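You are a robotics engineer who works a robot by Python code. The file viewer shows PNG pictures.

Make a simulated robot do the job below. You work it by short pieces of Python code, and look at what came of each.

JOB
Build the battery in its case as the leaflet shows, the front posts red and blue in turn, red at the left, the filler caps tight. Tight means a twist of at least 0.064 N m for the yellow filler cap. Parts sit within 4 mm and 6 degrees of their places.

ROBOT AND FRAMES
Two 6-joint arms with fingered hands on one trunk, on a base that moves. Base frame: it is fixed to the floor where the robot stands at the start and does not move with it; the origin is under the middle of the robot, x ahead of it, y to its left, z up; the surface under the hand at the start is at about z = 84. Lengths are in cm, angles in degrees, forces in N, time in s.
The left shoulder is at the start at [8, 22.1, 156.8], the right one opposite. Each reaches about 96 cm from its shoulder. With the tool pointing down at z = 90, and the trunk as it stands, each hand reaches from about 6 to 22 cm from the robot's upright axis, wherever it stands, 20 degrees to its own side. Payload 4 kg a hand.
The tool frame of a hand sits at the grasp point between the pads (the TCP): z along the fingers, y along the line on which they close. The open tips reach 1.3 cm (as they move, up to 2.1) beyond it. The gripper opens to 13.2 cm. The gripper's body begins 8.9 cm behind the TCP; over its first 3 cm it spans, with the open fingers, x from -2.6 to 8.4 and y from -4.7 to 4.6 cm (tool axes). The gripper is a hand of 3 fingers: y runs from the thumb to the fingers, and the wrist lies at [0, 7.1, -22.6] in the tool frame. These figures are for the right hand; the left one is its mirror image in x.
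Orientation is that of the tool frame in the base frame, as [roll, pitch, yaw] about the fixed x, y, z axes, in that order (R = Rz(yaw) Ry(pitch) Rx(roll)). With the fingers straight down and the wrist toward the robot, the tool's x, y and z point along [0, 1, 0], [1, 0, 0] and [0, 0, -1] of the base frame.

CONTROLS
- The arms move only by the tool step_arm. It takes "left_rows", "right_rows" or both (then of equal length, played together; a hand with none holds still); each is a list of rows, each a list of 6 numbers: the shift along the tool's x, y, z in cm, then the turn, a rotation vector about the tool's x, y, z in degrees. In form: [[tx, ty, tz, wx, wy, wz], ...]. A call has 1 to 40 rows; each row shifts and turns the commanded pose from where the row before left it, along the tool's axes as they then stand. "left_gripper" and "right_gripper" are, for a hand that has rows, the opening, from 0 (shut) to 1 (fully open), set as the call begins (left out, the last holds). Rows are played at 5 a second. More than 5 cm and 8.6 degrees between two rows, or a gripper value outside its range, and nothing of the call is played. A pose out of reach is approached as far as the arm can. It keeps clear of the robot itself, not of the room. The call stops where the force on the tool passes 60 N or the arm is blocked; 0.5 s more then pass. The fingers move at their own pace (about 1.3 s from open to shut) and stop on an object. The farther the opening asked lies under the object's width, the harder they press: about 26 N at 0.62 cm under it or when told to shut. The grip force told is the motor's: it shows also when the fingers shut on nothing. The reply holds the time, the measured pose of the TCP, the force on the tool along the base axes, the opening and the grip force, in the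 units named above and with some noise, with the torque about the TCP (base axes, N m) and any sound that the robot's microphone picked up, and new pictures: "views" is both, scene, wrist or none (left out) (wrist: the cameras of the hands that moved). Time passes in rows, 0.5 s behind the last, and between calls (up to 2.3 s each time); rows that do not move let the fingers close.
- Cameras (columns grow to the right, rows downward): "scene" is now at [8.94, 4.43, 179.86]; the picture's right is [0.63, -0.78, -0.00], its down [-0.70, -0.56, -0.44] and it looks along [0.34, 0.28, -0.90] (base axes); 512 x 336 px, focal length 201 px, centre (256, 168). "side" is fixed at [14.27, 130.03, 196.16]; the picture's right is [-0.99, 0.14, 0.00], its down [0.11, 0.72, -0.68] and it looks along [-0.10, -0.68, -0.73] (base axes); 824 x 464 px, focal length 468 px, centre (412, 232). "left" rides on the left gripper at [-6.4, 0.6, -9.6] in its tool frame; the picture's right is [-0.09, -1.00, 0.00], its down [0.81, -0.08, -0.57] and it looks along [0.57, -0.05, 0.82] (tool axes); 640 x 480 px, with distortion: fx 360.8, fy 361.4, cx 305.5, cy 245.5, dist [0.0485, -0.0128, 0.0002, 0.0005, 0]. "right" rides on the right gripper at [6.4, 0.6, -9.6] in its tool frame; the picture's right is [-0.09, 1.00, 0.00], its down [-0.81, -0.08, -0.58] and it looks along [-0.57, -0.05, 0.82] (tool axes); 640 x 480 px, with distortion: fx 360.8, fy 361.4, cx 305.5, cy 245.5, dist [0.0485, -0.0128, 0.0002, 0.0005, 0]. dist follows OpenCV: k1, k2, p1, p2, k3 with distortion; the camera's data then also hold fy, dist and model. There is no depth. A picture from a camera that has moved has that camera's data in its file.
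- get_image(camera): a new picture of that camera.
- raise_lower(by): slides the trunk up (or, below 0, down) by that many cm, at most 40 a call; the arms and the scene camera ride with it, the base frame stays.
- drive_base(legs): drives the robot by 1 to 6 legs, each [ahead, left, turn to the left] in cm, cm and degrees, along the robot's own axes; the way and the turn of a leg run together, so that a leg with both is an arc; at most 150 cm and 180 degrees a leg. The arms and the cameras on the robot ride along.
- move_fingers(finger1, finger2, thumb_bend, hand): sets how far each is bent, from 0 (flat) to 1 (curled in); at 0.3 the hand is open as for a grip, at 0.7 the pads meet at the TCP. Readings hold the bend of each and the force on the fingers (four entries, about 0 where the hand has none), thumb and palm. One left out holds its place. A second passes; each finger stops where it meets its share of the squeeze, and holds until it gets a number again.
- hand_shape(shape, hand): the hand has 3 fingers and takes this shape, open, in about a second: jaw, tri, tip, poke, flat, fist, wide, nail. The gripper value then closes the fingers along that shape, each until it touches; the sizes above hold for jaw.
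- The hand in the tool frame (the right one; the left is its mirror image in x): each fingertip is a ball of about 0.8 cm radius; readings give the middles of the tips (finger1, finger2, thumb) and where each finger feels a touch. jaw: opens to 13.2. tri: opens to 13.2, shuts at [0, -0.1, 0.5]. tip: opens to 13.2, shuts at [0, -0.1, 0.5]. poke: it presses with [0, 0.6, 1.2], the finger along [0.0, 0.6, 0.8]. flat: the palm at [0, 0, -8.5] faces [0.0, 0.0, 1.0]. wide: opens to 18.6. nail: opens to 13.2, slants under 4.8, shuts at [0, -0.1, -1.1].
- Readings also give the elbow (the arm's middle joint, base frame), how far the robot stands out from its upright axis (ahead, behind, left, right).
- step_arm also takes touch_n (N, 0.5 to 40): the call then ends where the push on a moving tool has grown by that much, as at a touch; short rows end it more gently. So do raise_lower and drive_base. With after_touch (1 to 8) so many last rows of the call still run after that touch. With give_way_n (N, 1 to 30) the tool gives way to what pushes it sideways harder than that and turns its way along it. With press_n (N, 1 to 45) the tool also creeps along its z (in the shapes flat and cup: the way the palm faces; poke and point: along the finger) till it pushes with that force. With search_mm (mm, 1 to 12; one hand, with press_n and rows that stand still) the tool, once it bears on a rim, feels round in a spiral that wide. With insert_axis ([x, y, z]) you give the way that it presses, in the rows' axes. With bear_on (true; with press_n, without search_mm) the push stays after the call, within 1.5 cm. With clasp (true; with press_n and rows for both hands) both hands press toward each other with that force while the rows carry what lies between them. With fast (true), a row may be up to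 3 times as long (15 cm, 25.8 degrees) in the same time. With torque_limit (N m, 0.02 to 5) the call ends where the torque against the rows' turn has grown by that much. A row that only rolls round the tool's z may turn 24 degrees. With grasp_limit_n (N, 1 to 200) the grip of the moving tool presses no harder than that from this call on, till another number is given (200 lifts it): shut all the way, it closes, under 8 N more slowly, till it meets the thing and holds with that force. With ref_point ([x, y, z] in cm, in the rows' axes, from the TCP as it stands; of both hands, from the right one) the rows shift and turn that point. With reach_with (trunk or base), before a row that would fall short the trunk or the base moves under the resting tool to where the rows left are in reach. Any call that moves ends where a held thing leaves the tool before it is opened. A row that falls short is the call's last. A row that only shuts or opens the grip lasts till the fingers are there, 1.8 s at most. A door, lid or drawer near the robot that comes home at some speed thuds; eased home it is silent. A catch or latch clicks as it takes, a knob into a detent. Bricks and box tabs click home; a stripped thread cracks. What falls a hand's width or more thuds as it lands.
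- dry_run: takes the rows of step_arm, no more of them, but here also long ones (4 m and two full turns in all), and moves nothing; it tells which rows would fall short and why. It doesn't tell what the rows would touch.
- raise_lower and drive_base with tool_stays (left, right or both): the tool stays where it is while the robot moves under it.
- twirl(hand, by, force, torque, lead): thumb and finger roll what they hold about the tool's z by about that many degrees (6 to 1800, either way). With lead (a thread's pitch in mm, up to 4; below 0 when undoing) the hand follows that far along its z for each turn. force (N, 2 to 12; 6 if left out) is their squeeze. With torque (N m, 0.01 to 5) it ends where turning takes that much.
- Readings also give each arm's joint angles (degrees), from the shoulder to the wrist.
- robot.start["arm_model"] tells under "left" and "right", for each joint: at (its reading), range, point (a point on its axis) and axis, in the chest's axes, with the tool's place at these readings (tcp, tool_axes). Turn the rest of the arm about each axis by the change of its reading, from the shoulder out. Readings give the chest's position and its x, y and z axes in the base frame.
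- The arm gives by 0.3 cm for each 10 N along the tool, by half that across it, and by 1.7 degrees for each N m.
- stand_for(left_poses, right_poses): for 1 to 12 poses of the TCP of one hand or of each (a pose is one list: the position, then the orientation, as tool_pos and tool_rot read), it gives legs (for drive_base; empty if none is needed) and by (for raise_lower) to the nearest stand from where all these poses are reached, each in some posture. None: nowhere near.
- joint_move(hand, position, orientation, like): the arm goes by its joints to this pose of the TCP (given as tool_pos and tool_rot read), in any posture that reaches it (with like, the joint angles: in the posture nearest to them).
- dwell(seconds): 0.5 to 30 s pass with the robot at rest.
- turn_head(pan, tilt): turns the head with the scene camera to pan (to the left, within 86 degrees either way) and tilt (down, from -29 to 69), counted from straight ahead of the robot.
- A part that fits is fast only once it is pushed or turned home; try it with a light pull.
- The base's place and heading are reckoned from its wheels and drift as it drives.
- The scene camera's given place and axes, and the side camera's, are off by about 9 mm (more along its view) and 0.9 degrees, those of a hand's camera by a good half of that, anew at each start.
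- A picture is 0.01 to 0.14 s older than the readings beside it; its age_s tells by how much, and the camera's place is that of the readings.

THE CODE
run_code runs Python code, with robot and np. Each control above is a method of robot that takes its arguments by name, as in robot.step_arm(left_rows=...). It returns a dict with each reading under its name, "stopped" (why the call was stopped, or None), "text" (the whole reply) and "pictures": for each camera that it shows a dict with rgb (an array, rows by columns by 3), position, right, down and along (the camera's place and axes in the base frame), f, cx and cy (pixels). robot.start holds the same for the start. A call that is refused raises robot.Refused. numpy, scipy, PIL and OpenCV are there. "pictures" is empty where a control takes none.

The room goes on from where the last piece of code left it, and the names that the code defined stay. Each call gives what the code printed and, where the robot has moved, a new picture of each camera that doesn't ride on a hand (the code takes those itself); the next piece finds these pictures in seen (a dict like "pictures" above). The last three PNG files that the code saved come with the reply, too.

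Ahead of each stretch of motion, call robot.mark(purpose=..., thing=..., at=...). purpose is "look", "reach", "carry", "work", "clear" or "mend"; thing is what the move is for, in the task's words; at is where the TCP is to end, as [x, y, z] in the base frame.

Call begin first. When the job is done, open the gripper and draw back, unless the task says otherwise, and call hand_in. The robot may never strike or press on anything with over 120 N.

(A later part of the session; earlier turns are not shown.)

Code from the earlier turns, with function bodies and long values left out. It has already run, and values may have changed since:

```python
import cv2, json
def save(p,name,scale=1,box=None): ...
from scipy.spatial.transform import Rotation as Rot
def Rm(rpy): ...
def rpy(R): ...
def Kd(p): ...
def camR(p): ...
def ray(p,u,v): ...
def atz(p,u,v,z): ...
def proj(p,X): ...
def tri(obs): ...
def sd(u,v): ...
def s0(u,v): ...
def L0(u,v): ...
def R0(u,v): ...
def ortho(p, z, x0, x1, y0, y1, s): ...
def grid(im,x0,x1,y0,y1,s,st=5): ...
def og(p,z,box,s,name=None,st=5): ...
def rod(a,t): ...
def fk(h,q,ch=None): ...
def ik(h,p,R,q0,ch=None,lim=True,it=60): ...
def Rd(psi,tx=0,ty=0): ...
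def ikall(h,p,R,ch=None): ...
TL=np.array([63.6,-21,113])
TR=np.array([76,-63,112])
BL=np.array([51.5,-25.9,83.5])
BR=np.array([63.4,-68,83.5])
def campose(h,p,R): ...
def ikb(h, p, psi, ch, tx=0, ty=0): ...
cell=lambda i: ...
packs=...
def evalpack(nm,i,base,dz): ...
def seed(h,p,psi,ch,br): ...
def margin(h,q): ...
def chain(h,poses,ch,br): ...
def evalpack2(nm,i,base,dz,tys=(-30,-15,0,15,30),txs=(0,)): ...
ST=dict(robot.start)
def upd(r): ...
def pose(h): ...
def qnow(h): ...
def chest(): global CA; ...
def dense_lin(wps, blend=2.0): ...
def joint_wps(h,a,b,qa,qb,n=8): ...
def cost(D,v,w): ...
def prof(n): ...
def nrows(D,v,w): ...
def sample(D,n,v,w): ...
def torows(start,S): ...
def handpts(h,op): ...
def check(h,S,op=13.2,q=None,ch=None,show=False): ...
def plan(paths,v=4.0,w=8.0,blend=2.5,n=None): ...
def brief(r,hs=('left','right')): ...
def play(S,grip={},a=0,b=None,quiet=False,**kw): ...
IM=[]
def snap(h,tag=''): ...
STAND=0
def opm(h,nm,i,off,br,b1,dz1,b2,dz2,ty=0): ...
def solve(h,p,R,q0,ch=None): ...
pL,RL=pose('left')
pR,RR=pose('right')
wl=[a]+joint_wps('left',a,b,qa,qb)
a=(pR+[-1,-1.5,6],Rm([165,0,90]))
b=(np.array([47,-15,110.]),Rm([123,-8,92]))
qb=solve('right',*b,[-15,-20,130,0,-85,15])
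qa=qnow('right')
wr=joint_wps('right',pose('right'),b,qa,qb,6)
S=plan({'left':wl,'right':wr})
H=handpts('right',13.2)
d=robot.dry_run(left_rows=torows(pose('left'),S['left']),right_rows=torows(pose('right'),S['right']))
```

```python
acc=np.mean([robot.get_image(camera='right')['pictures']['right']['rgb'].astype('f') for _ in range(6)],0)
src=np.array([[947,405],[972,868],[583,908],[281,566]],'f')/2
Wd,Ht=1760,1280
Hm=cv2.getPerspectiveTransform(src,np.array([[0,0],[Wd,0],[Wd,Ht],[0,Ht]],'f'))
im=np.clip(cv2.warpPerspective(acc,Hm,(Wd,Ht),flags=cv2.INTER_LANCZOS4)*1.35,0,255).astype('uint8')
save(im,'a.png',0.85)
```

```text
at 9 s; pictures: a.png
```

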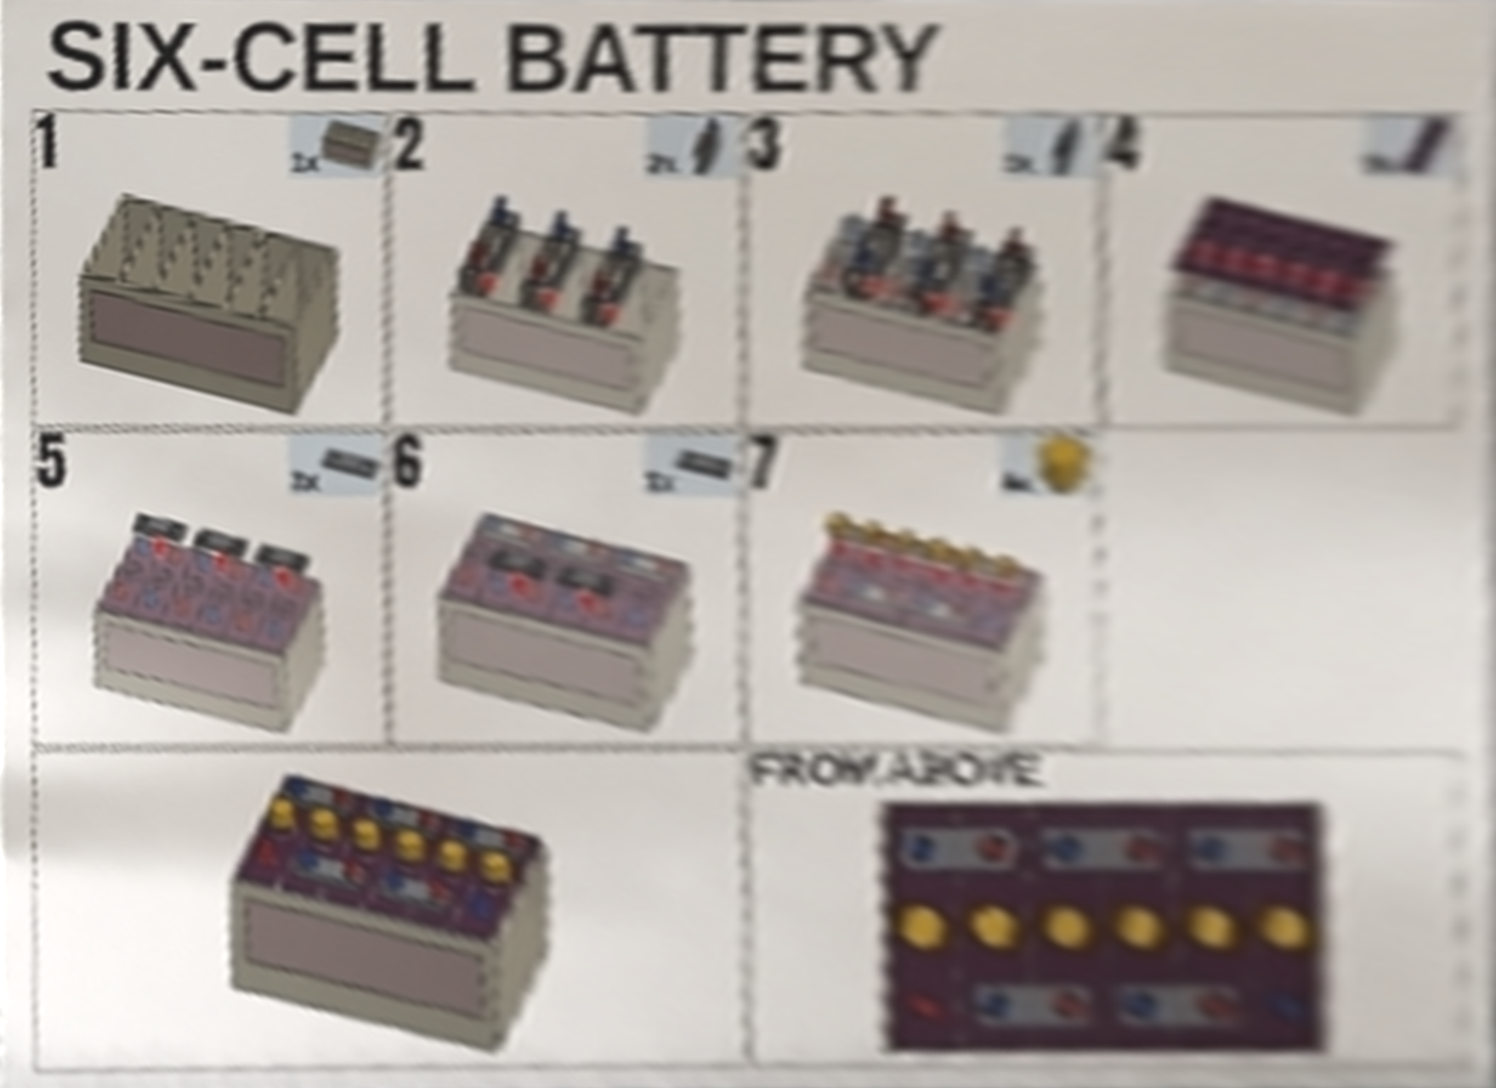

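```python
for p in IM:
    t,R=p['tcp']; print(p['id'],p['h'],R.T@(p['raw'][0]-t),Rot.from_matrix(R.T@p['raw'][1]).as_rotvec(degrees=True))
def crops(items,name,rad=28,sc=5,cols=5,gain=1.3):
    tiles=[]
    for it in items:
        p,u,v=it[:3]; M=np.array([[sc,0,rad*sc-u*sc],[0,sc,rad*sc-v*sc]],'f')
        t=np.clip(cv2.warpAffine(p['rgb'],M,(2*rad*sc,2*rad*sc),flags=cv2.INTER_CUBIC)*gain,0,255).astype('uint8').copy()
        c=rad*sc; cv2.drawMarker(t,(c,c),(0,255,0),cv2.MARKER_CROSS,9,1)
        cv2.putText(t,str(p.get('id',''))+' '+(it[3] if len(it)>3 else ''),(3,14),0,0.5,(0,255,255),1); tiles.append(t)
    while len(tiles)%cols: tiles.append(np.zeros_like(tiles[0]))
    save(np.vstack([np.hstack(tiles[i:i+cols]) for i in range(0,len(tiles),cols)]),name)
OBS={}
def ob(i,d,sc=2):
    for k,(u,v) in d.items(): OBS[(i,k)]=np.array([(u+.5)/sc-.5,(v+.5)/sc-.5])
ob(4,dict(c1=(652,276),c2=(767,301),c3=(877,324),c4=(625,383),c5=(730,403),c6=(831,423),P1b=(261,371),P1r=(495,425),bBR=(878,465),bFR=(187,331),C1h=(982,46),C1a=(916,100),C1b=(997,115)))
ob(2,dict(c5=(819,91),c2=(957,136),c6=(786,224),c3=(903,270),bBR=(733,262),C1h=(1216,357),C1b=(1126,368),C1a=(1183,295)))
ob(0,dict(C1h=(716,253),C1b=(671,183),C1a=(772,185)))
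ob(1,dict(P1b=(308,318),P1r=(1003,205),bFR=(288,403)))
crops([(IM[i],*uv,k) for (i,k),uv in OBS.items()],'a.png',rad=20,sc=5,cols=7)
save(IM[3],'b.png',1.5)
```

```text
0 left [-6.42  0.73 -9.67] [-26.57  29.08 -92.1 ]
1 right [ 6.36  0.59 -9.7 ] [-26.56 -29.18  91.99]
2 left [-6.21  0.63 -9.46] [-26.5   28.94 -92.12]
3 right [ 5.98  0.75 -9.55] [-26.37 -29.12  92.11]
4 left [-6.2   0.61 -9.57] [-26.49  29.18 -92.  ]
5 right [ 6.35  0.47 -9.5 ] [-26.64 -29.24  91.93]
at 9 s; pictures: a.png, b.png
```

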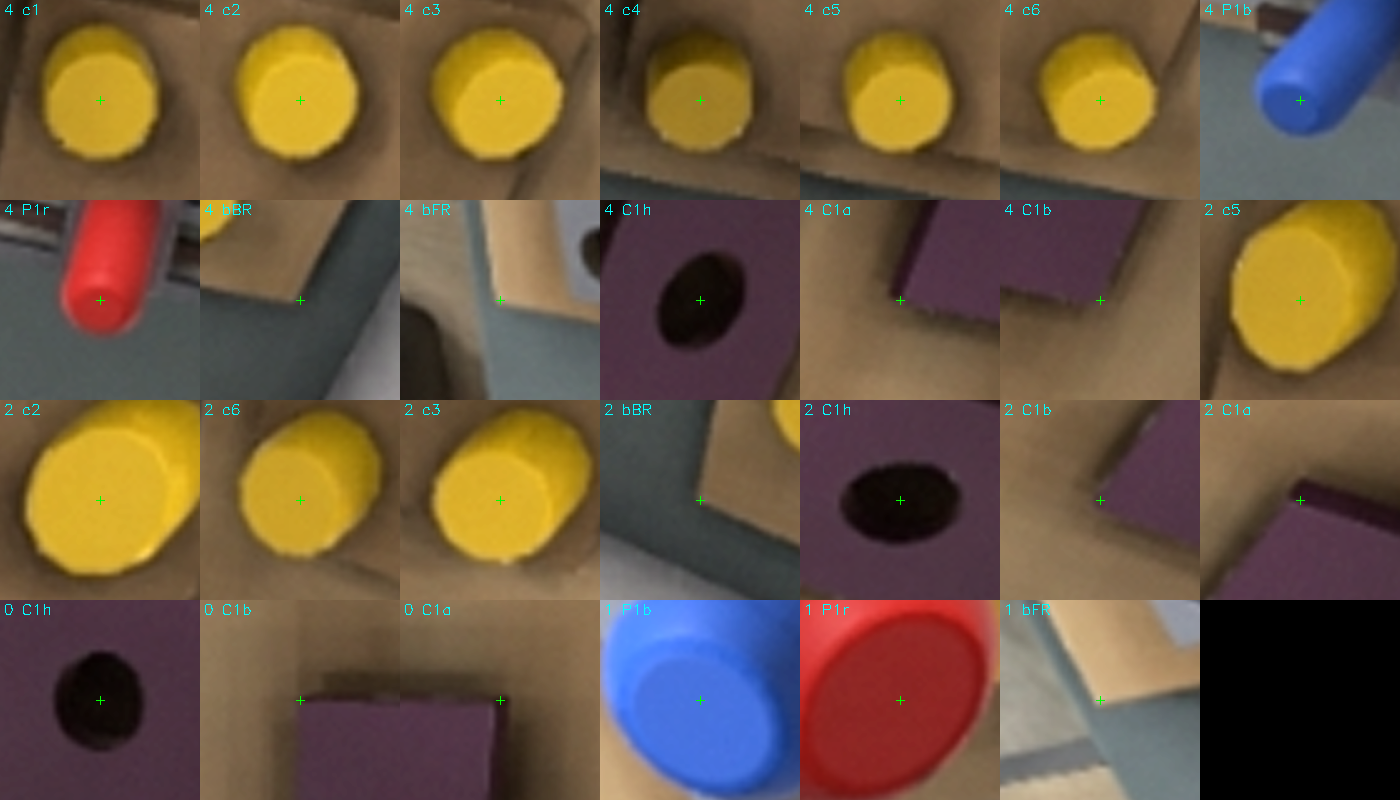

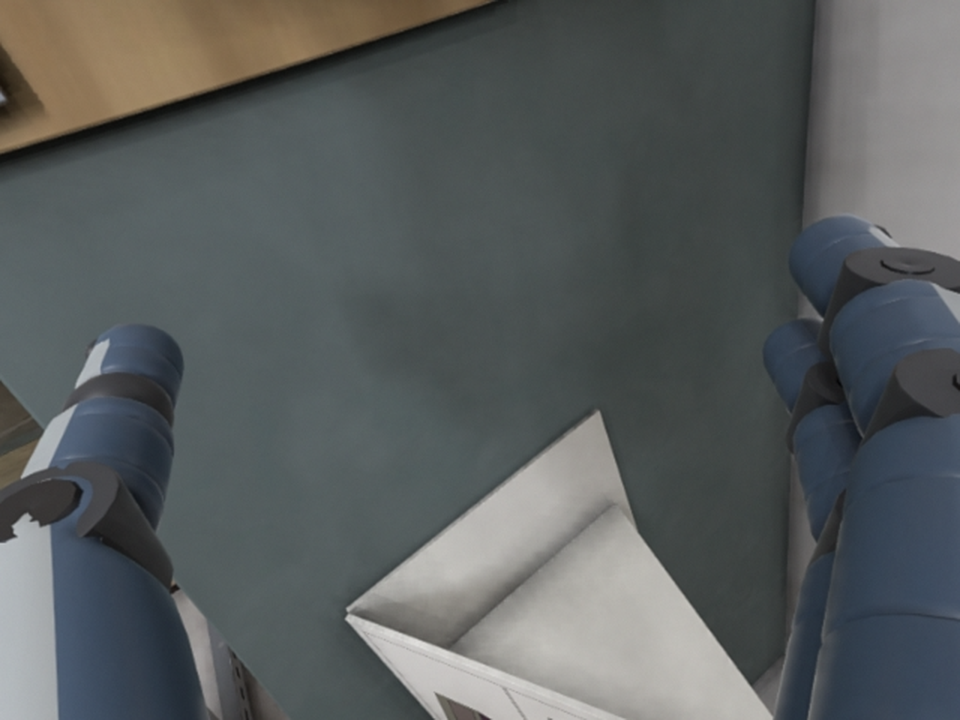

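```python
for i in range(4):
    rr=robot.get_image(camera='left'); p=rr['pictures']['left']; print(p['position'].tolist(),p['along'].tolist(),p['age_s'])
print(rr['text'])
print(robot.dry_run(left_rows=[[0]*6])['text'])
for i in (4,5):
    p=IM[i];t,R=p['tcp']; print(p['tips'].tolist())
    X=t+p['tips']@R.T; uv=proj(p,X); im=p['rgb'].copy(); im=cv2.resize(im,None,fx=2,fy=2,interpolation=cv2.INTER_CUBIC)
    for x in X:
        s=np.random.randn(3000,3);s/=np.linalg.norm(s,axis=1)[:,None]
        hull=cv2.convexHull((proj(p,x+0.8*s)*2+.5).astype('int32')); cv2.polylines(im,[hull],True,(0,255,0),1)
    save(im,'ab'[i-4]+'.png')
```

```text
[60.01, 20.76, 122.46] [0.1871, -0.5439, -0.8181] 0.077
[60.01, 20.76, 122.46] [0.1871, -0.5439, -0.8181] 0.077
[60.01, 20.76, 122.46] [0.1871, -0.5439, -0.8181] 0.077
[60.01, 20.76, 122.46] [0.1871, -0.5439, -0.8181] 0.077
taken
every row is in reach
left fingertips at the last pose, as now bent (base frame): [[54.6, 14.2, 112.4], [55.2, 11.9, 112.4], [69.3, 16.7, 112.5]]
[[-1.17, 7.39, 0.52], [1.22, 7.42, 0.55], [0.05, -7.56, 0.42]]
[[1.2, 7.37, 0.46], [-1.27, 7.36, 0.49], [-0.04, -7.45, 0.48]]
at 9 s; pictures: scene, side, a.png, b.png
```

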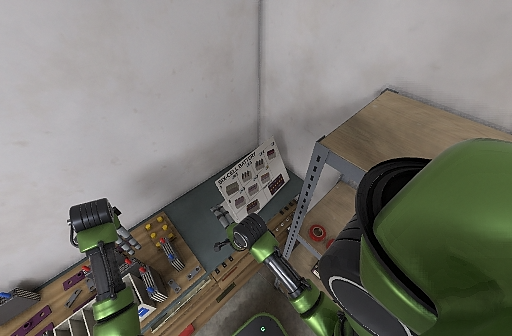

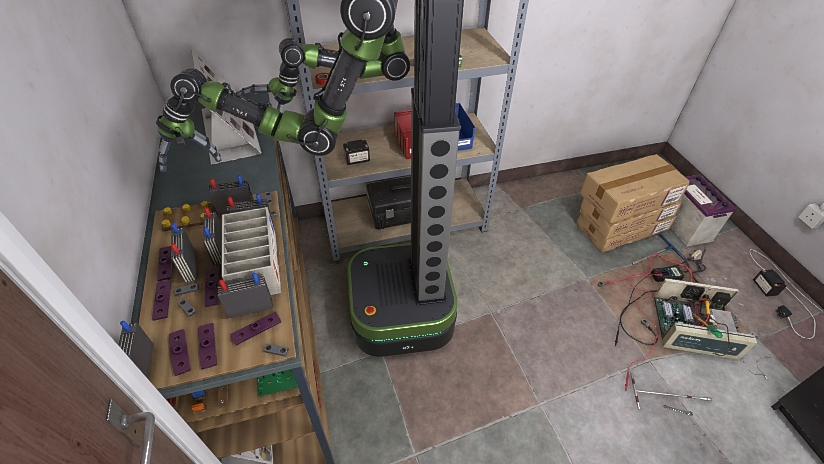

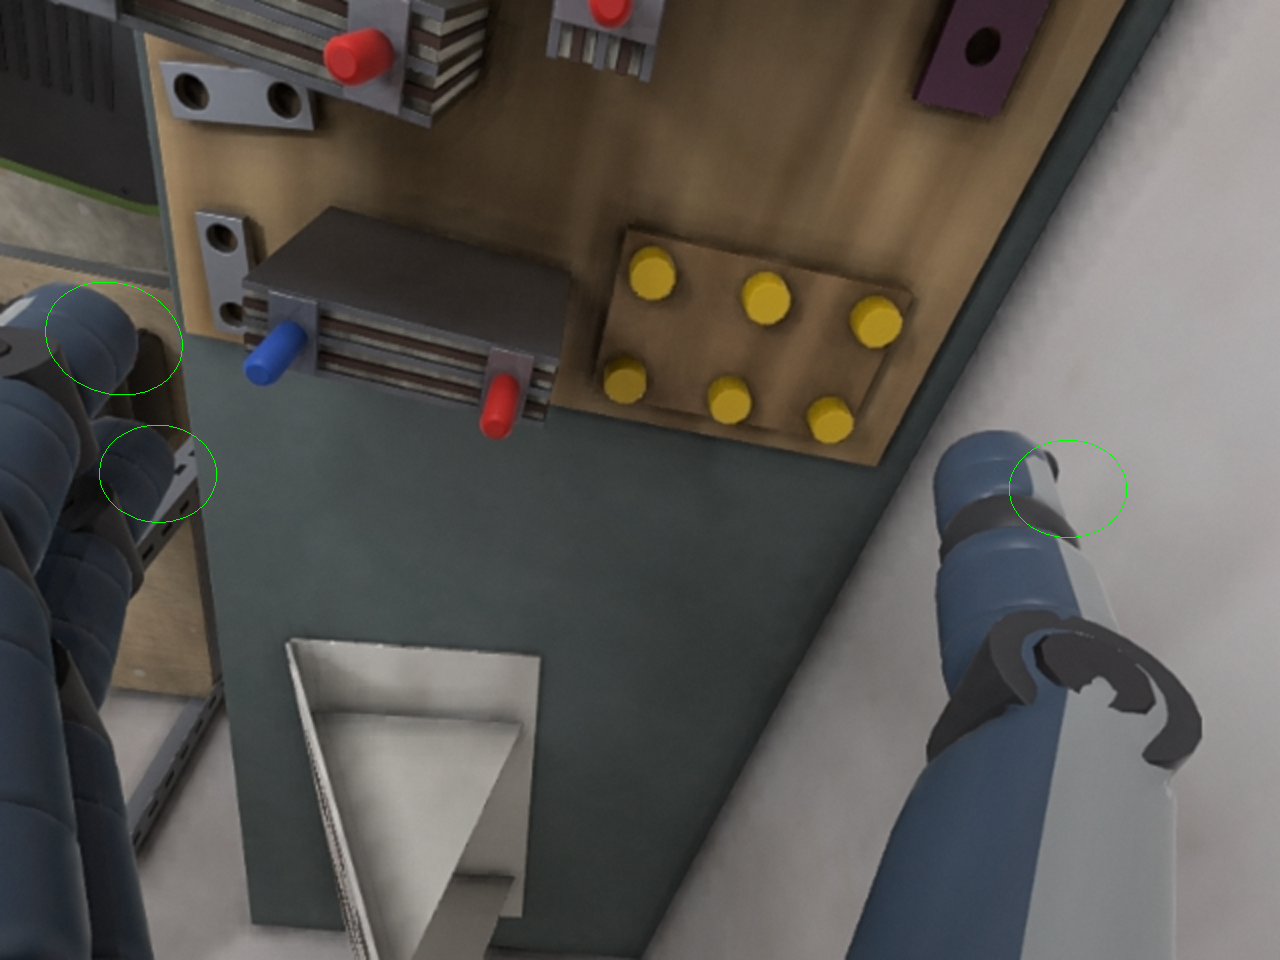

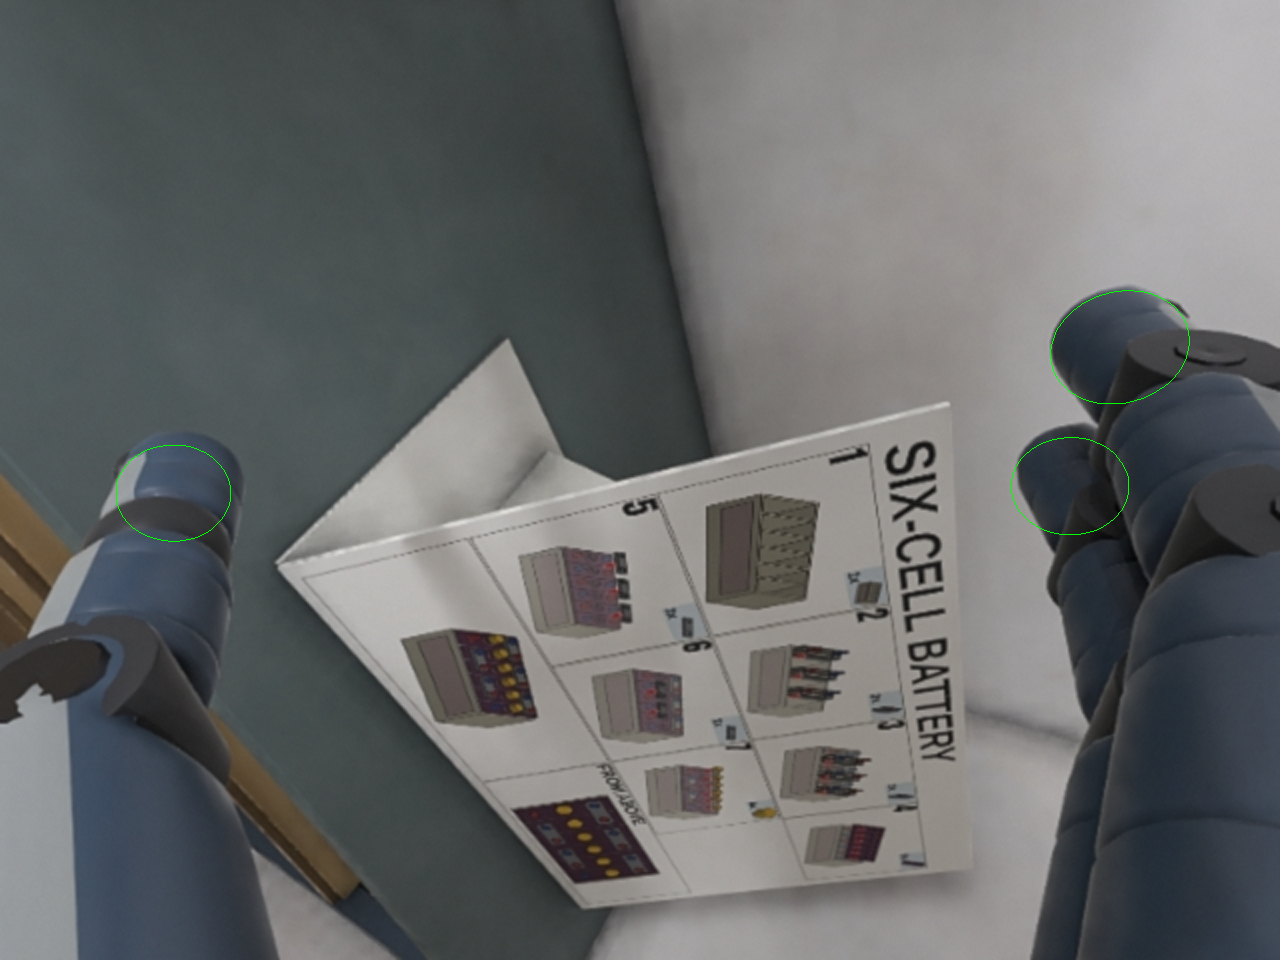

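```python
rv={'left':[-26.52,29.12,-92.05],'right':[-26.52,-29.12,92.05]}
MNT={'left':(np.array([-6.36,.6,-9.6]),Rot.from_rotvec(rv['left'],degrees=True).as_matrix()),'right':(np.array([6.36,.6,-9.6]),Rot.from_rotvec(rv['right'],degrees=True).as_matrix())}
MS=[];LAST={}
def upd(r):
    for k,v in r.items():
        if k!='pictures': ST[k]=v
    LAST.clear(); return r
def tcp_from(h,p):
    t,Rc=MNT[h]; R=Rot.from_matrix(camR(p)@Rc.T).as_matrix(); return np.array(p['position'])-R@t,R
def grab(h):
    if h not in LAST:
        p=dict(robot.get_image(camera=h)['pictures'][h]); LAST[h]=p
        t,R=np.array(ST[h+'_tool_pos']),Rm(ST[h+'_tool_rot']); MS.append((h,R.T@(p['position']-t),Rot.from_matrix(R.T@camR(p)).as_rotvec(degrees=True)))
    return LAST[h]
def pose(h): return tcp_from(h,grab(h))
def snap(h,tag=''):
    p=dict(grab(h)); p.update(h=h,tag=tag,stand=STAND,tcp=pose(h),tips=np.array(ST[h+'_fingertips']),id=len(IM),raw=(np.array(p['position']),Rot.from_matrix(camR(p)).as_matrix())); IM.append(p); return p
for p in IM: p['tcp']=tcp_from(p['h'],p); p['raw']=(np.array(p['position']),Rot.from_matrix(camR(p)).as_matrix())
robot.mark(purpose='reach',thing='plate packs at the back',at=[61,67,113])
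r=upd(robot.drive_base(legs=[[-0.8,52,0]])); STAND=1
print(r['text'])
a=snap('left','B');b=snap('right','B'); save(a,'a.png',2); save(b,'b.png',2)
```

```text
t: 11.9
left_tool_pos: [60.5, 68.33, 112.94]
left_tool_rot: [179.7, 0.0, -75.2]
left_wrist_force: [0.6, 0.0, 0.9]
left_moment: [0.04, -0.02, 0.0]
left_width: 13.19
left_grip_force: 0.2
left_shape: jaw
left_bend: [0.3, 0.3, 0.3]
left_finger forces: [0.1, 0.1, 0.0, 0.0, 0.0, 0.0]
left_fingertips: [[-1.17, 7.39, 0.52], [1.22, 7.42, 0.55], [0.05, -7.56, 0.42]]
left_joint angles: [-10.8, 19.4, 0.0, 99.1, -15.6, -81.7, -158.1]
left_elbow: [22.34, 72.09, 122.59]
right_tool_pos: [45.84, 38.04, 109.75]
right_tool_rot: [123.1, -8.5, 92.9]
right_wrist_force: [-0.2, -1.0, -0.4]
right_moment: [-0.01, 0.03, 0.01]
right_width: 13.21
right_grip_force: 0.1
right_shape: jaw
right_bend: [0.3, 0.3, 0.3]
right_finger forces: [0.0, 0.0, 0.0, 0.0, 0.0, 0.0]
right_fingertips: [[1.2, 7.37, 0.46], [-1.27, 7.36, 0.49], [-0.04, -7.45, 0.48]]
right_joint angles: [-8.7, -20.5, 0.0, 129.6, 6.0, -91.2, 8.8]
right_elbow: [-2.55, 29.53, 120.2]
trunk travel left (down, up): [-82.0, 2.0]
robot x, y, heading: [-1.36, 52.81, 0.7]
stands out: [70.7, 29.0, 30.1, 30.6]
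chest position: [-0.89, 52.49, 156.87]
chest axes: [[0.9999, 0.0134, -0.0018], [-0.0133, 0.9999, 0.0021], [0.0018, -0.002, 1.0]]
head pan, tilt: [-34.9, 48.0]
at 12 s; pictures: scene, side, a.png, b.png
```

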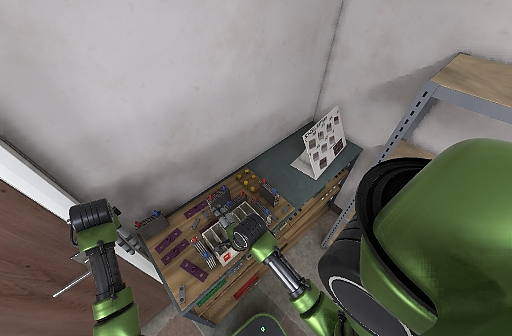

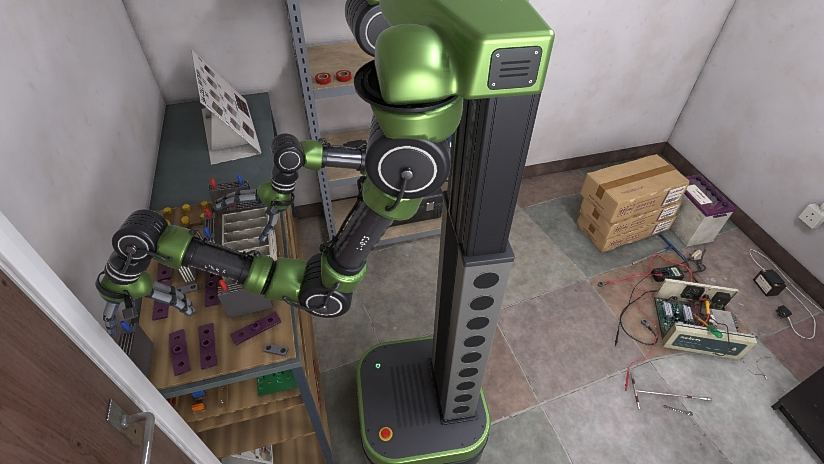

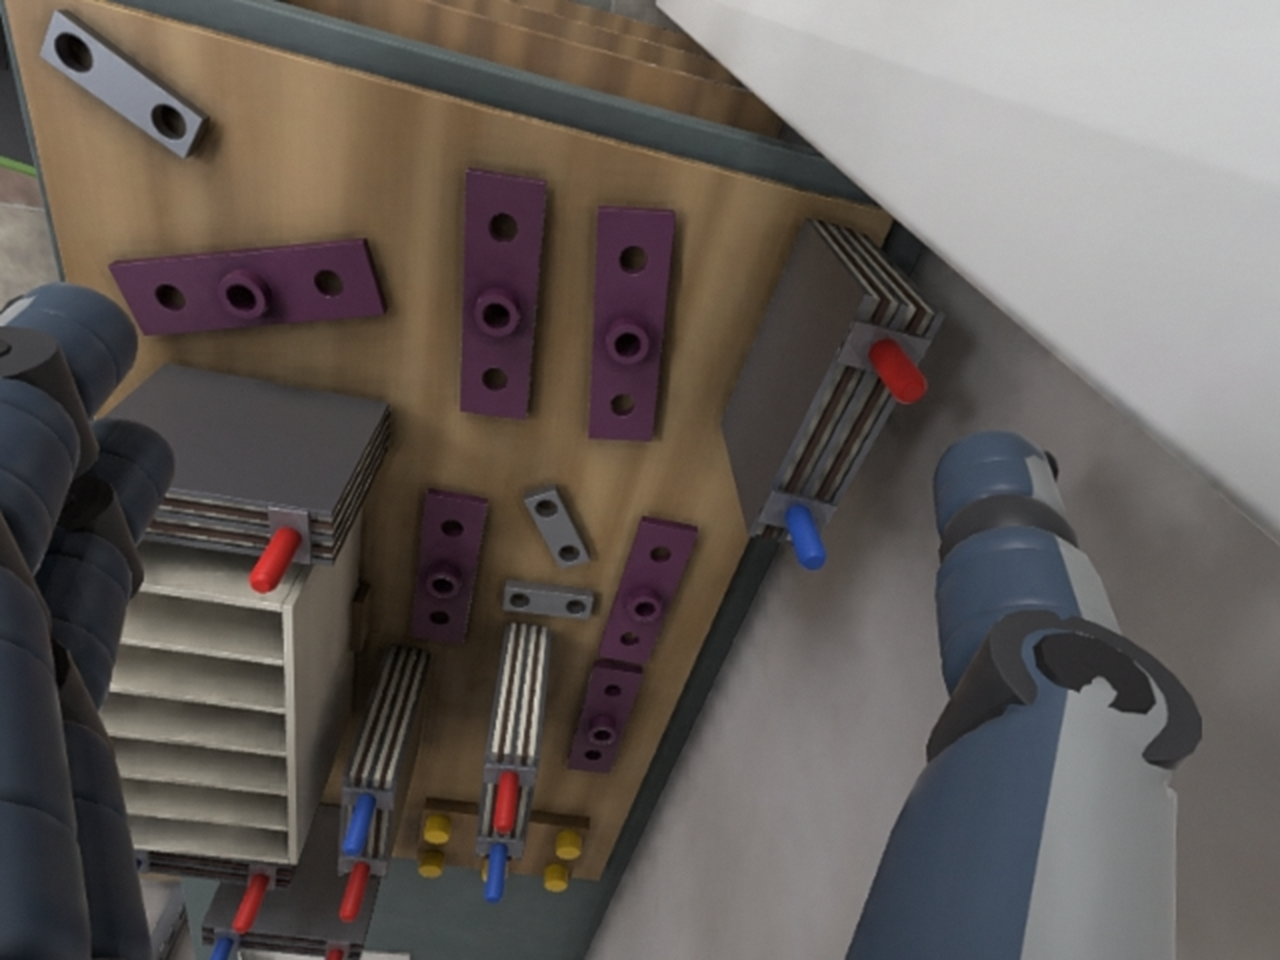

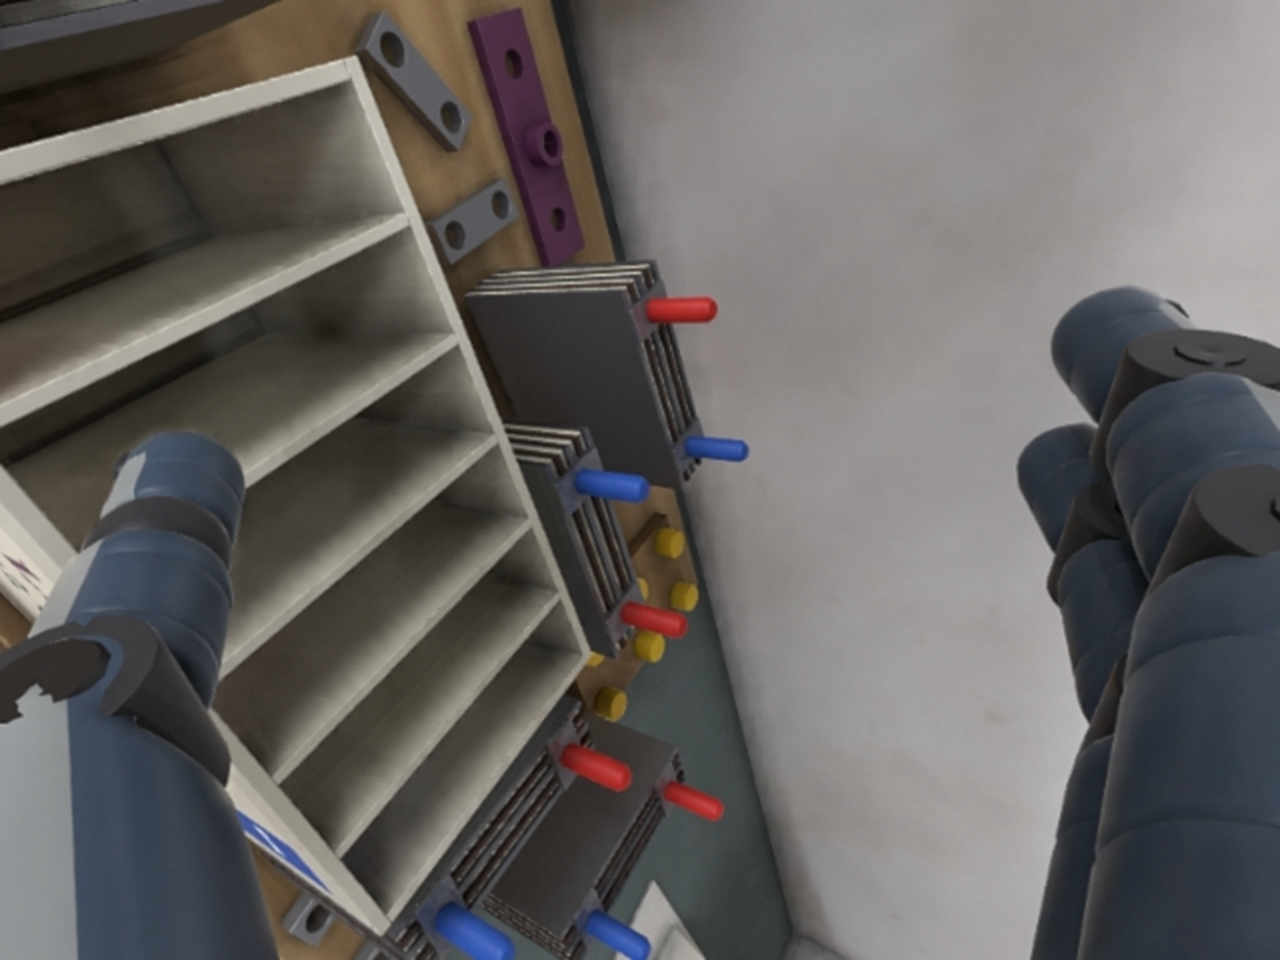

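```python
DN=['one','z0','pa','pb','ph','ps','pr','pt','prt','pc','cl','cw','ch','cwall','cdiv','cpitch','vl','vw','vt','vh','vno','vni','vnh','kl','kw','kt','kh','ks','yr','yt','yh','vs','phs','cwe']
D0=dict(one=1,z0=84,pa=6.1,pb=1.5,ph=11.2,ps=4.2,pr=.6,pt=14.8,prt=.38,pc=.5,cl=12,cw=6.9,ch=12,cwall=.5,cdiv=.3,cpitch=3.9,vl=6.8,vw=1.85,vt=.6,vh=.75,vno=1.2,vni=.7,vnh=1.8,kl=3.1,kw=1.1,kt=.6,kh=.75,ks=1.95,yr=1.1,yt=3.6,yh=1.4,vs=4.2,phs=11.5,cwe=.5)
def E(n): v=np.zeros(len(DN)); v[DN.index(n)]=1; return v
Z=np.zeros(len(DN))
PAR={};PRI={}
def addp(n,v,s): PAR[n]=np.array(v,float); PRI[n]=(np.array(v,float),np.broadcast_to(np.array(s,float),len(v)).copy())
addp('D',[D0[k] for k in DN],[1e-5,1.0]+[.4]*(len(DN)-2))
def dim(n): return PAR['D'][DN.index(n)]
for h in('left','right'): addp('m'+h,[0]*6,[.6]*3+[.6]*3)
addp('S0',[0]*3,1e-4); addp('S1',[0]*3,[1.5,1.5,1.5])
OBJ={}
def addobj(n,typ,x,y,th,z=0,sz=.003,st=.01,frame='table',sxy=3,sth=20):
    OBJ[n]=dict(typ=typ,frame=frame); addp('O'+n,[x,y,z,th,0,0],[sxy,sxy,sz,sth,st,st])
def Rz(a): return rod([0,0,1],np.radians(a))
def rvm(v):
    n=np.linalg.norm(v); return np.eye(3) if n<1e-12 else rod(v/n,np.radians(n))
PIV=np.array([55,35,0.])
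def standT(s,PAR=PAR):
    v=PAR['S%d'%s];R=Rz(v[2]); return PIV-R@PIV+[v[0],v[1],0],R
def o2w(p,R,s=None):
    t,Rs=standT(STAND if s is None else s); return Rs@p+t,Rs@R
def w2o(p,R,s=None):
    t,Rs=standT(STAND if s is None else s); return Rs.T@(np.array(p)-t),Rs.T@R
def camT(im,PAR=PAR):
    h=im['h'];p,R=im['tcp'];t,Rc=MNT[h];m=PAR['m'+h];n=PAR.get('I%d'%im['id'],np.zeros(6));ts,Rs=standT(im['stand'],PAR)
    p=Rs@(p+n[:3])+ts;R=Rs@rvm(n[3:])@R
    return p+R@(t+m[:3]),R@rvm(m[3:])@Rc,p,R
def cam(im):
    c,R,_,_=camT(im); d=dict(im); d.update(position=c,right=R[:,0],down=R[:,1],along=R[:,2]); return d
def objT(n,im=None,PAR=PAR):
    v=PAR['O'+n];o=OBJ[n];R=rvm(np.array([v[4],v[5],0]))@Rz(v[3]);t=v[:3].copy()
    if o['frame']=='table': t[2]+=PAR['D'][1]
    elif o['frame']=='tool':
        _,_,p,Rt=camT(im,PAR); F=Rt@np.diag([1,-1,-1.]); t=p+F@t;R=F@R
    return t,R
def pj(im,c,R,X):
    q=(X-c)@R;z=np.maximum(q[:,2],.5);x=q[:,0]/z;y=q[:,1]/z;r2=np.minimum(x*x+y*y,3.);d=im['dist'];k=1+d[0]*r2+d[1]*r2*r2
    return np.c_[im['f']*(x*k+2*d[2]*x*y+d[3]*(r2+2*x*x))+im['cx'],im['fy']*(y*k+d[2]*(r2+2*y*y)+2*d[3]*x*y)+im['cy']]
def wpts(i,n,B,PAR=PAR):
    t,Ro=objT(n,IM[i],PAR); return t+(B@PAR['D'])@Ro.T
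def ppts(i,n,B,PAR=PAR):
    c,R,_,_=camT(IM[i],PAR); return pj(IM[i],c,R,wpts(i,n,B,PAR))
BL_={}  # blocks: key -> (image,obj,B,uv,normal,sigma)
def solveBA(keys=None,free=None,it=6,verb=False,cau=2.0):
    keys=list(BL_) if keys is None else keys
    def deps(b): return [k for k in ['D','m'+IM[b[0]]['h'],'S%d'%IM[b[0]]['stand'],'I%d'%b[0],'O'+b[1]] if k in PAR and (free is None or k in free)]
    names=sorted({d for k in keys for d in deps(BL_[k])}); off={};N=0
    for n in names: off[n]=N;N+=len(PAR[n])
    for _ in range(it):
        H=np.zeros((N,N));g=np.zeros(N);st={}
        for k in keys:
            b=BL_[k];i,n,B,uv,nm,sg=b
            f=lambda:((ppts(i,n,B)-uv)*nm).sum(1)
            r0=f();J=[];ix=[]
            for d in deps(b):
                for j in range(len(PAR[d])):
                    if d=='D' and j!=1 and not B[:,:,j].any():continue
                    PAR[d][j]+=1e-4;J.append((f()-r0)/1e-4);PAR[d][j]-=1e-4;ix.append(off[d]+j)
            st[k]=r0
            if not ix: continue
            J=np.array(J).T;w=1/sg**2/(1+(r0/(cau*0.5 if k[0]=='e' else cau*sg))**2)
            H[np.ix_(ix,ix)]+=J.T@(J*w[:,None]);g[ix]+=J.T@(w*r0)
        for n in names:
            s=slice(off[n],off[n]+len(PAR[n]));H[s,s]+=np.diag(1/PRI[n][1]**2);g[s]+=(PAR[n]-PRI[n][0])/PRI[n][1]**2
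        dx=-np.linalg.solve(H,g)
        for n in names: PAR[n]+=dx[off[n]:off[n]+len(PAR[n])]
    sd_=np.sqrt(np.diag(np.linalg.inv(H)))
    for n in names: SDV[n]=sd_[off[n]:off[n]+len(PAR[n])]
    if verb:
        for i in sorted({BL_[k][0] for k in keys}):
            print(i,' '.join('%s:%.1f'%(BL_[k][1],np.median(np.abs(st[k]))*1.48) for k in keys if BL_[k][0]==i))
    return st
SDV={}
def V(x,y,z): return np.array([x,y,z])
FEAT={'pack':{'r':V(E('ps'),Z,E('pt')),'b':V(-E('ps'),Z,E('pt'))},
 'cover':{'+':V(E('vs'),Z,E('vt')),'-':V(-E('vs'),Z,E('vt')),'n':V(Z,Z,E('vnh'))},
 'link':{'+':V(E('ks'),Z,E('kt')),'-':V(-E('ks'),Z,E('kt'))},'cap':{'t':V(Z,Z,E('yt'))},'pt':{'t':V(Z,Z,Z)},
 'case':{'BL':V(E('cw'),E('cl'),E('ch')),'BR':V(E('cw'),-E('cl'),E('ch')),'FL':V(-E('cw'),E('cl'),E('ch')),'FR':V(-E('cw'),-E('cl'),E('ch'))}}
def imgprior(i):
    if 'I%d'%i not in PAR: addp('I%d'%i,[0]*6,[.03]*3+[.05]*3)
def pobs(i,n,d,sc=2,sg=1.0):
    imgprior(i);B=[];uv=[];nm=[]
    for k,(u,v) in d.items():
        for a in([1,0],[0,1]): B.append(FEAT[OBJ[n]['typ']][k]);uv.append([(u+.5)/sc-.5,(v+.5)/sc-.5]);nm.append(a)
    BL_[('p',i,n)]=(i,n,np.array(B),np.array(uv),np.array(nm,float),sg)
for n,(c,d) in packs.items(): addobj(n,'pack',*c,d)
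for n,(x,y,t) in dict(C1=(77,28,99),C2=(75,42.5,96),C3=(61,39.5,97),C4=(66.5,61,107),C5=(59.5,60.5,98),C6=(47,56,25)).items(): addobj(n,'cover',x,y,t)
for n,(x,y,t) in dict(K1=(47,3,100),K2=(47,12,25),K3=(68.5,40,10),K4=(67,46.5,130),K5=(41.3,64,-20)).items(): addobj(n,'link',x,y,t)
for n,(x,y) in dict(c1=(68,11),c2=(74,11.5),c3=(80,12),c4=(69,5),c5=(75,5.5),c6=(81,6)).items(): addobj(n,'cap',x,y,0,sth=.001)
addobj('case','case',49.3,33.7,6.5); addobj('bBR','pt',85,3,0,sth=.001); addobj('bFR','pt',44,-1.5,0,sth=.001)
def many(i,d):
    for n,v in d.items(): pobs(i,n,v if isinstance(v,dict) else {'t':v})
many(4,dict(c1=(652,277),c2=(768,302),c3=(878,325),c4=(625,384),c5=(730,404),c6=(832,424),bBR=(878,465),bFR=(187,331),P1={'b':(259,374),'r':(495,428)},P2={'r':(341,63)},P3={'r':(607,8)},C1={'-':(982,46)},K2={'-':(190,91),'+':(284,99)},K1={'+':(222,237),'-':(233,314)}))
many(2,dict(c5=(817,91),c2=(955,136),c6=(785,224),c3=(901,271),bBR=(733,262),C1={'-':(1216,357)}))
many(0,dict(P4={'b':(780,577),'r':(771,822)},P3={'b':(1226,877)},C1={'-':(716,253),'+':(708,450),'n':(702,368)},C2={'-':(703,558),'+':(694,682),'n':(690,636)},C4={'-':(768,841),'+':(778,930),'n':(769,900)}))
many(1,dict(P1={'b':(310,324),'r':(1001,207)},bFR=(288,404)))
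many(6,dict(K5={'-':(73,52),'+':(168,121)},C6={'-':(170,297),'+':(328,283),'n':(241,297)},C5={'+':(503,227),'-':(494,379),'n':(496,314)},C4={'+':(633,259),'-':(623,404),'n':(627,344)},C3={'+':(452,527),'-':(440,617),'n':(442,586)},K4={'+':(546,507),'-':(569,552)},K3={'-':(519,600),'+':(576,606)},C2={'+':(660,553),'-':(630,638),'n':(646,609)},C1={'+':(612,690),'-':(593,754),'n':(602,736)},P6={'r':(911,391),'b':(812,561)},P5={'r':(261,584)},P4={'r':(503,828),'b':(493,897)},P3={'b':(351,851),'r':(348,917)},P2={'r':(243,928)},c1=(436,832),c3=(568,848),c4=(430,867),c6=(556,881),case={'BL':(292,607),'BR':(298,865)},bBR=(602,880)))
many(7,dict(K4={'+':(392,48),'-':(451,117)},K3={'-':(455,236),'+':(499,205)},C2={'+':(513,64),'-':(559,218),'n':(549,144)},P4={'r':(713,309),'b':(745,450)},P3={'b':(644,488),'r':(683,627)},P2={'r':(625,778),'b':(504,950)},P1={'r':(718,810),'b':(643,948)},c3=(672,544),c6=(686,597),c5=(652,648),c4=(613,705),case={'BL':(356,57),'BR':(592,655),'FR':(381,936)}))
solveBA(cau=30,it=6);solveBA(verb=True)
def report(names=None):
    for n in (names or [k for k in PAR if k[0] in 'mSOI']):
        if n in SDV: print(n,np.round(PAR[n],2),'+-',np.round(SDV[n],2))
def dims(): print({k:(round(float(a),2),round(float(b),2)) for k,a,b in zip(DN,PAR['D'],SDV['D']) if b<.35})
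report();dims()
```

```text
0 P4:0.5 P3:0.3 C1:0.3 C2:0.3 C4:0.6
1 P1:0.1 bFR:0.1
2 c5:0.5 c2:0.3 c6:0.3 c3:0.4 bBR:0.8 C1:0.6
4 c1:0.3 c2:0.5 c3:0.2 c4:0.3 c5:0.4 c6:0.5 bBR:0.2 bFR:0.1 P1:0.3 P2:0.2 P3:0.4 C1:0.2 K2:0.1 K1:0.0
6 K5:0.1 C6:0.1 C5:0.1 C4:0.1 C3:0.4 K4:0.1 K3:0.1 C2:0.4 C1:0.2 P6:0.0 P5:0.0 P4:0.6 P3:0.5 P2:0.6 c1:0.7 c3:0.4 c4:0.4 c6:0.1 case:0.3 bBR:1.4
7 K4:0.1 K3:0.2 C2:0.6 P4:0.6 P3:0.7 P2:0.3 P1:0.7 c3:0.3 c6:0.5 c5:0.6 c4:0.3 case:0.3
mleft [-0.28 -0.77 -0.42  0.42  0.58 -0.27] +- [0.06 0.08 0.11 0.12 0.11 0.18]
mright [ 0.02 -0.23 -0.3  -0.2   0.52 -0.21] +- [0.12 0.09 0.12 0.17 0.19 0.18]
S0 [0. 0. 0.] +- [0. 0. 0.]
S1 [ 0.35 -0.38  0.14] +- [0.19 0.22 0.15]
OP1 [57.15  6.59 -0.    4.38  0.   -0.  ] +- [0.06 0.11 0.   0.29 0.01 0.01]
OP2 [50.41 16.54  0.    1.57  0.   -0.  ] +- [0.09 0.11 0.   1.15 0.01 0.01]
OP3 [ 60.4   24.41   0.   -82.37   0.     0.  ] +- [0.06 0.06 0.   0.6  0.01 0.01]
OP4 [ 68.49  29.92  -0.   101.69   0.     0.  ] +- [0.06 0.09 0.   0.46 0.01 0.01]
OP5 [48.67 48.62  0.    5.36  0.    0.  ] +- [ 0.23  1.31  0.   18.01  0.01  0.01]
OP6 [74.05 62.57  0.   95.07  0.    0.  ] +- [0.17 0.22 0.   0.85 0.01 0.01]
OC1 [76.02 27.8   0.   98.74  0.    0.  ] +- [0.06 0.07 0.   0.67 0.01 0.01]
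OC2 [74.03 41.9  -0.   97.46 -0.    0.  ] +- [0.08 0.12 0.   0.77 0.01 0.01]
OC3 [60.46 39.19  0.   97.44 -0.   -0.  ] +- [0.13 0.15 0.   1.32 0.01 0.01]
OC4 [ 65.84  59.7    0.   107.46   0.    -0.  ] +- [0.14 0.19 0.   0.8  0.01 0.01]
OC5 [ 58.84  58.79   0.   101.86  -0.    -0.  ] +- [0.18 0.18 0.   1.04 0.01 0.01]
OC6 [46.57 55.12 -0.   26.16  0.   -0.  ] +- [0.21 0.16 0.   0.98 0.01 0.01]
OK1 [46.68  2.52  0.   99.56 -0.   -0.  ] +- [0.12 0.17 0.   1.93 0.01 0.01]
OK2 [46.8  11.15  0.   16.07 -0.    0.  ] +- [0.12 0.13 0.   1.54 0.01 0.01]
OK3 [67.8  39.06  0.   11.93 -0.    0.  ] +- [0.12 0.13 0.   1.83 0.01 0.01]
OK4 [ 66.46  45.55   0.   129.93  -0.    -0.  ] +- [0.13 0.14 0.   1.75 0.01 0.01]
OK5 [ 40.82  62.6   -0.   -19.66  -0.    -0.  ] +- [0.25 0.18 0.   1.93 0.01 0.01]
Oc1 [66.71 10.37 -0.    0.    0.   -0.  ] +- [0.11 0.12 0.   0.   0.01 0.01]
Oc2 [72.73 11.07 -0.    0.    0.   -0.  ] +- [0.09 0.08 0.   0.   0.01 0.01]
Oc3 [78.54 11.86 -0.    0.    0.   -0.  ] +- [0.12 0.08 0.   0.   0.01 0.01]
Oc4 [67.47  4.47 -0.    0.    0.   -0.  ] +- [0.11 0.14 0.   0.   0.01 0.01]
Oc5 [73.43  5.24 -0.    0.    0.   -0.  ] +- [0.11 0.1  0.   0.   0.01 0.01]
Oc6 [79.28  6.02 -0.    0.   -0.   -0.  ] +- [0.13 0.1  0.   0.   0.01 0.01]
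Ocase [48.62 32.29  0.    7.54 -0.   -0.  ] +- [0.13 0.14 0.   0.3  0.01 0.01]
ObBR [84.8   3.16  0.    0.    0.    0.  ] +- [0.17 0.12 0.   0.   0.01 0.01]
ObFR [44.38 -1.86  0.    0.    0.    0.  ] +- [0.13 0.19 0.   0.   0.01 0.01]
I4 [-0.  0.  0. -0.  0. -0.] +- [0.03 0.03 0.03 0.05 0.05 0.05]
I2 [-0.   -0.   -0.   -0.    0.   -0.01] +- [0.03 0.03 0.03 0.05 0.05 0.05]
I0 [ 0.    0.   -0.01 -0.01  0.01  0.01] +- [0.03 0.03 0.03 0.05 0.05 0.05]
I1 [ 0.  0.  0. -0.  0. -0.] +- [0.03 0.03 0.03 0.05 0.05 0.05]
I6 [ 0.    0.    0.01 -0.01 -0.   -0.  ] +- [0.03 0.03 0.03 0.05 0.05 0.05]
I7 [-0.   -0.   -0.01  0.   -0.    0.  ] +- [0.03 0.03 0.03 0.05 0.05 0.05]
{'one': (1.0, 0.0), 'z0': (85.21, 0.2), 'ps': (4.15, 0.03), 'pt': (14.66, 0.15), 'cl': (12.24, 0.08), 'cw': (6.66, 0.05), 'ch': (12.22, 0.17), 'vt': (0.99, 0.15), 'vnh': (1.99, 0.15), 'kt': (0.98, 0.16), 'ks': (2.0, 0.03), 'yt': (2.62, 0.16), 'vs': (4.17, 0.03)}
at 12 s; pictures: none, as the robot has not moved
```

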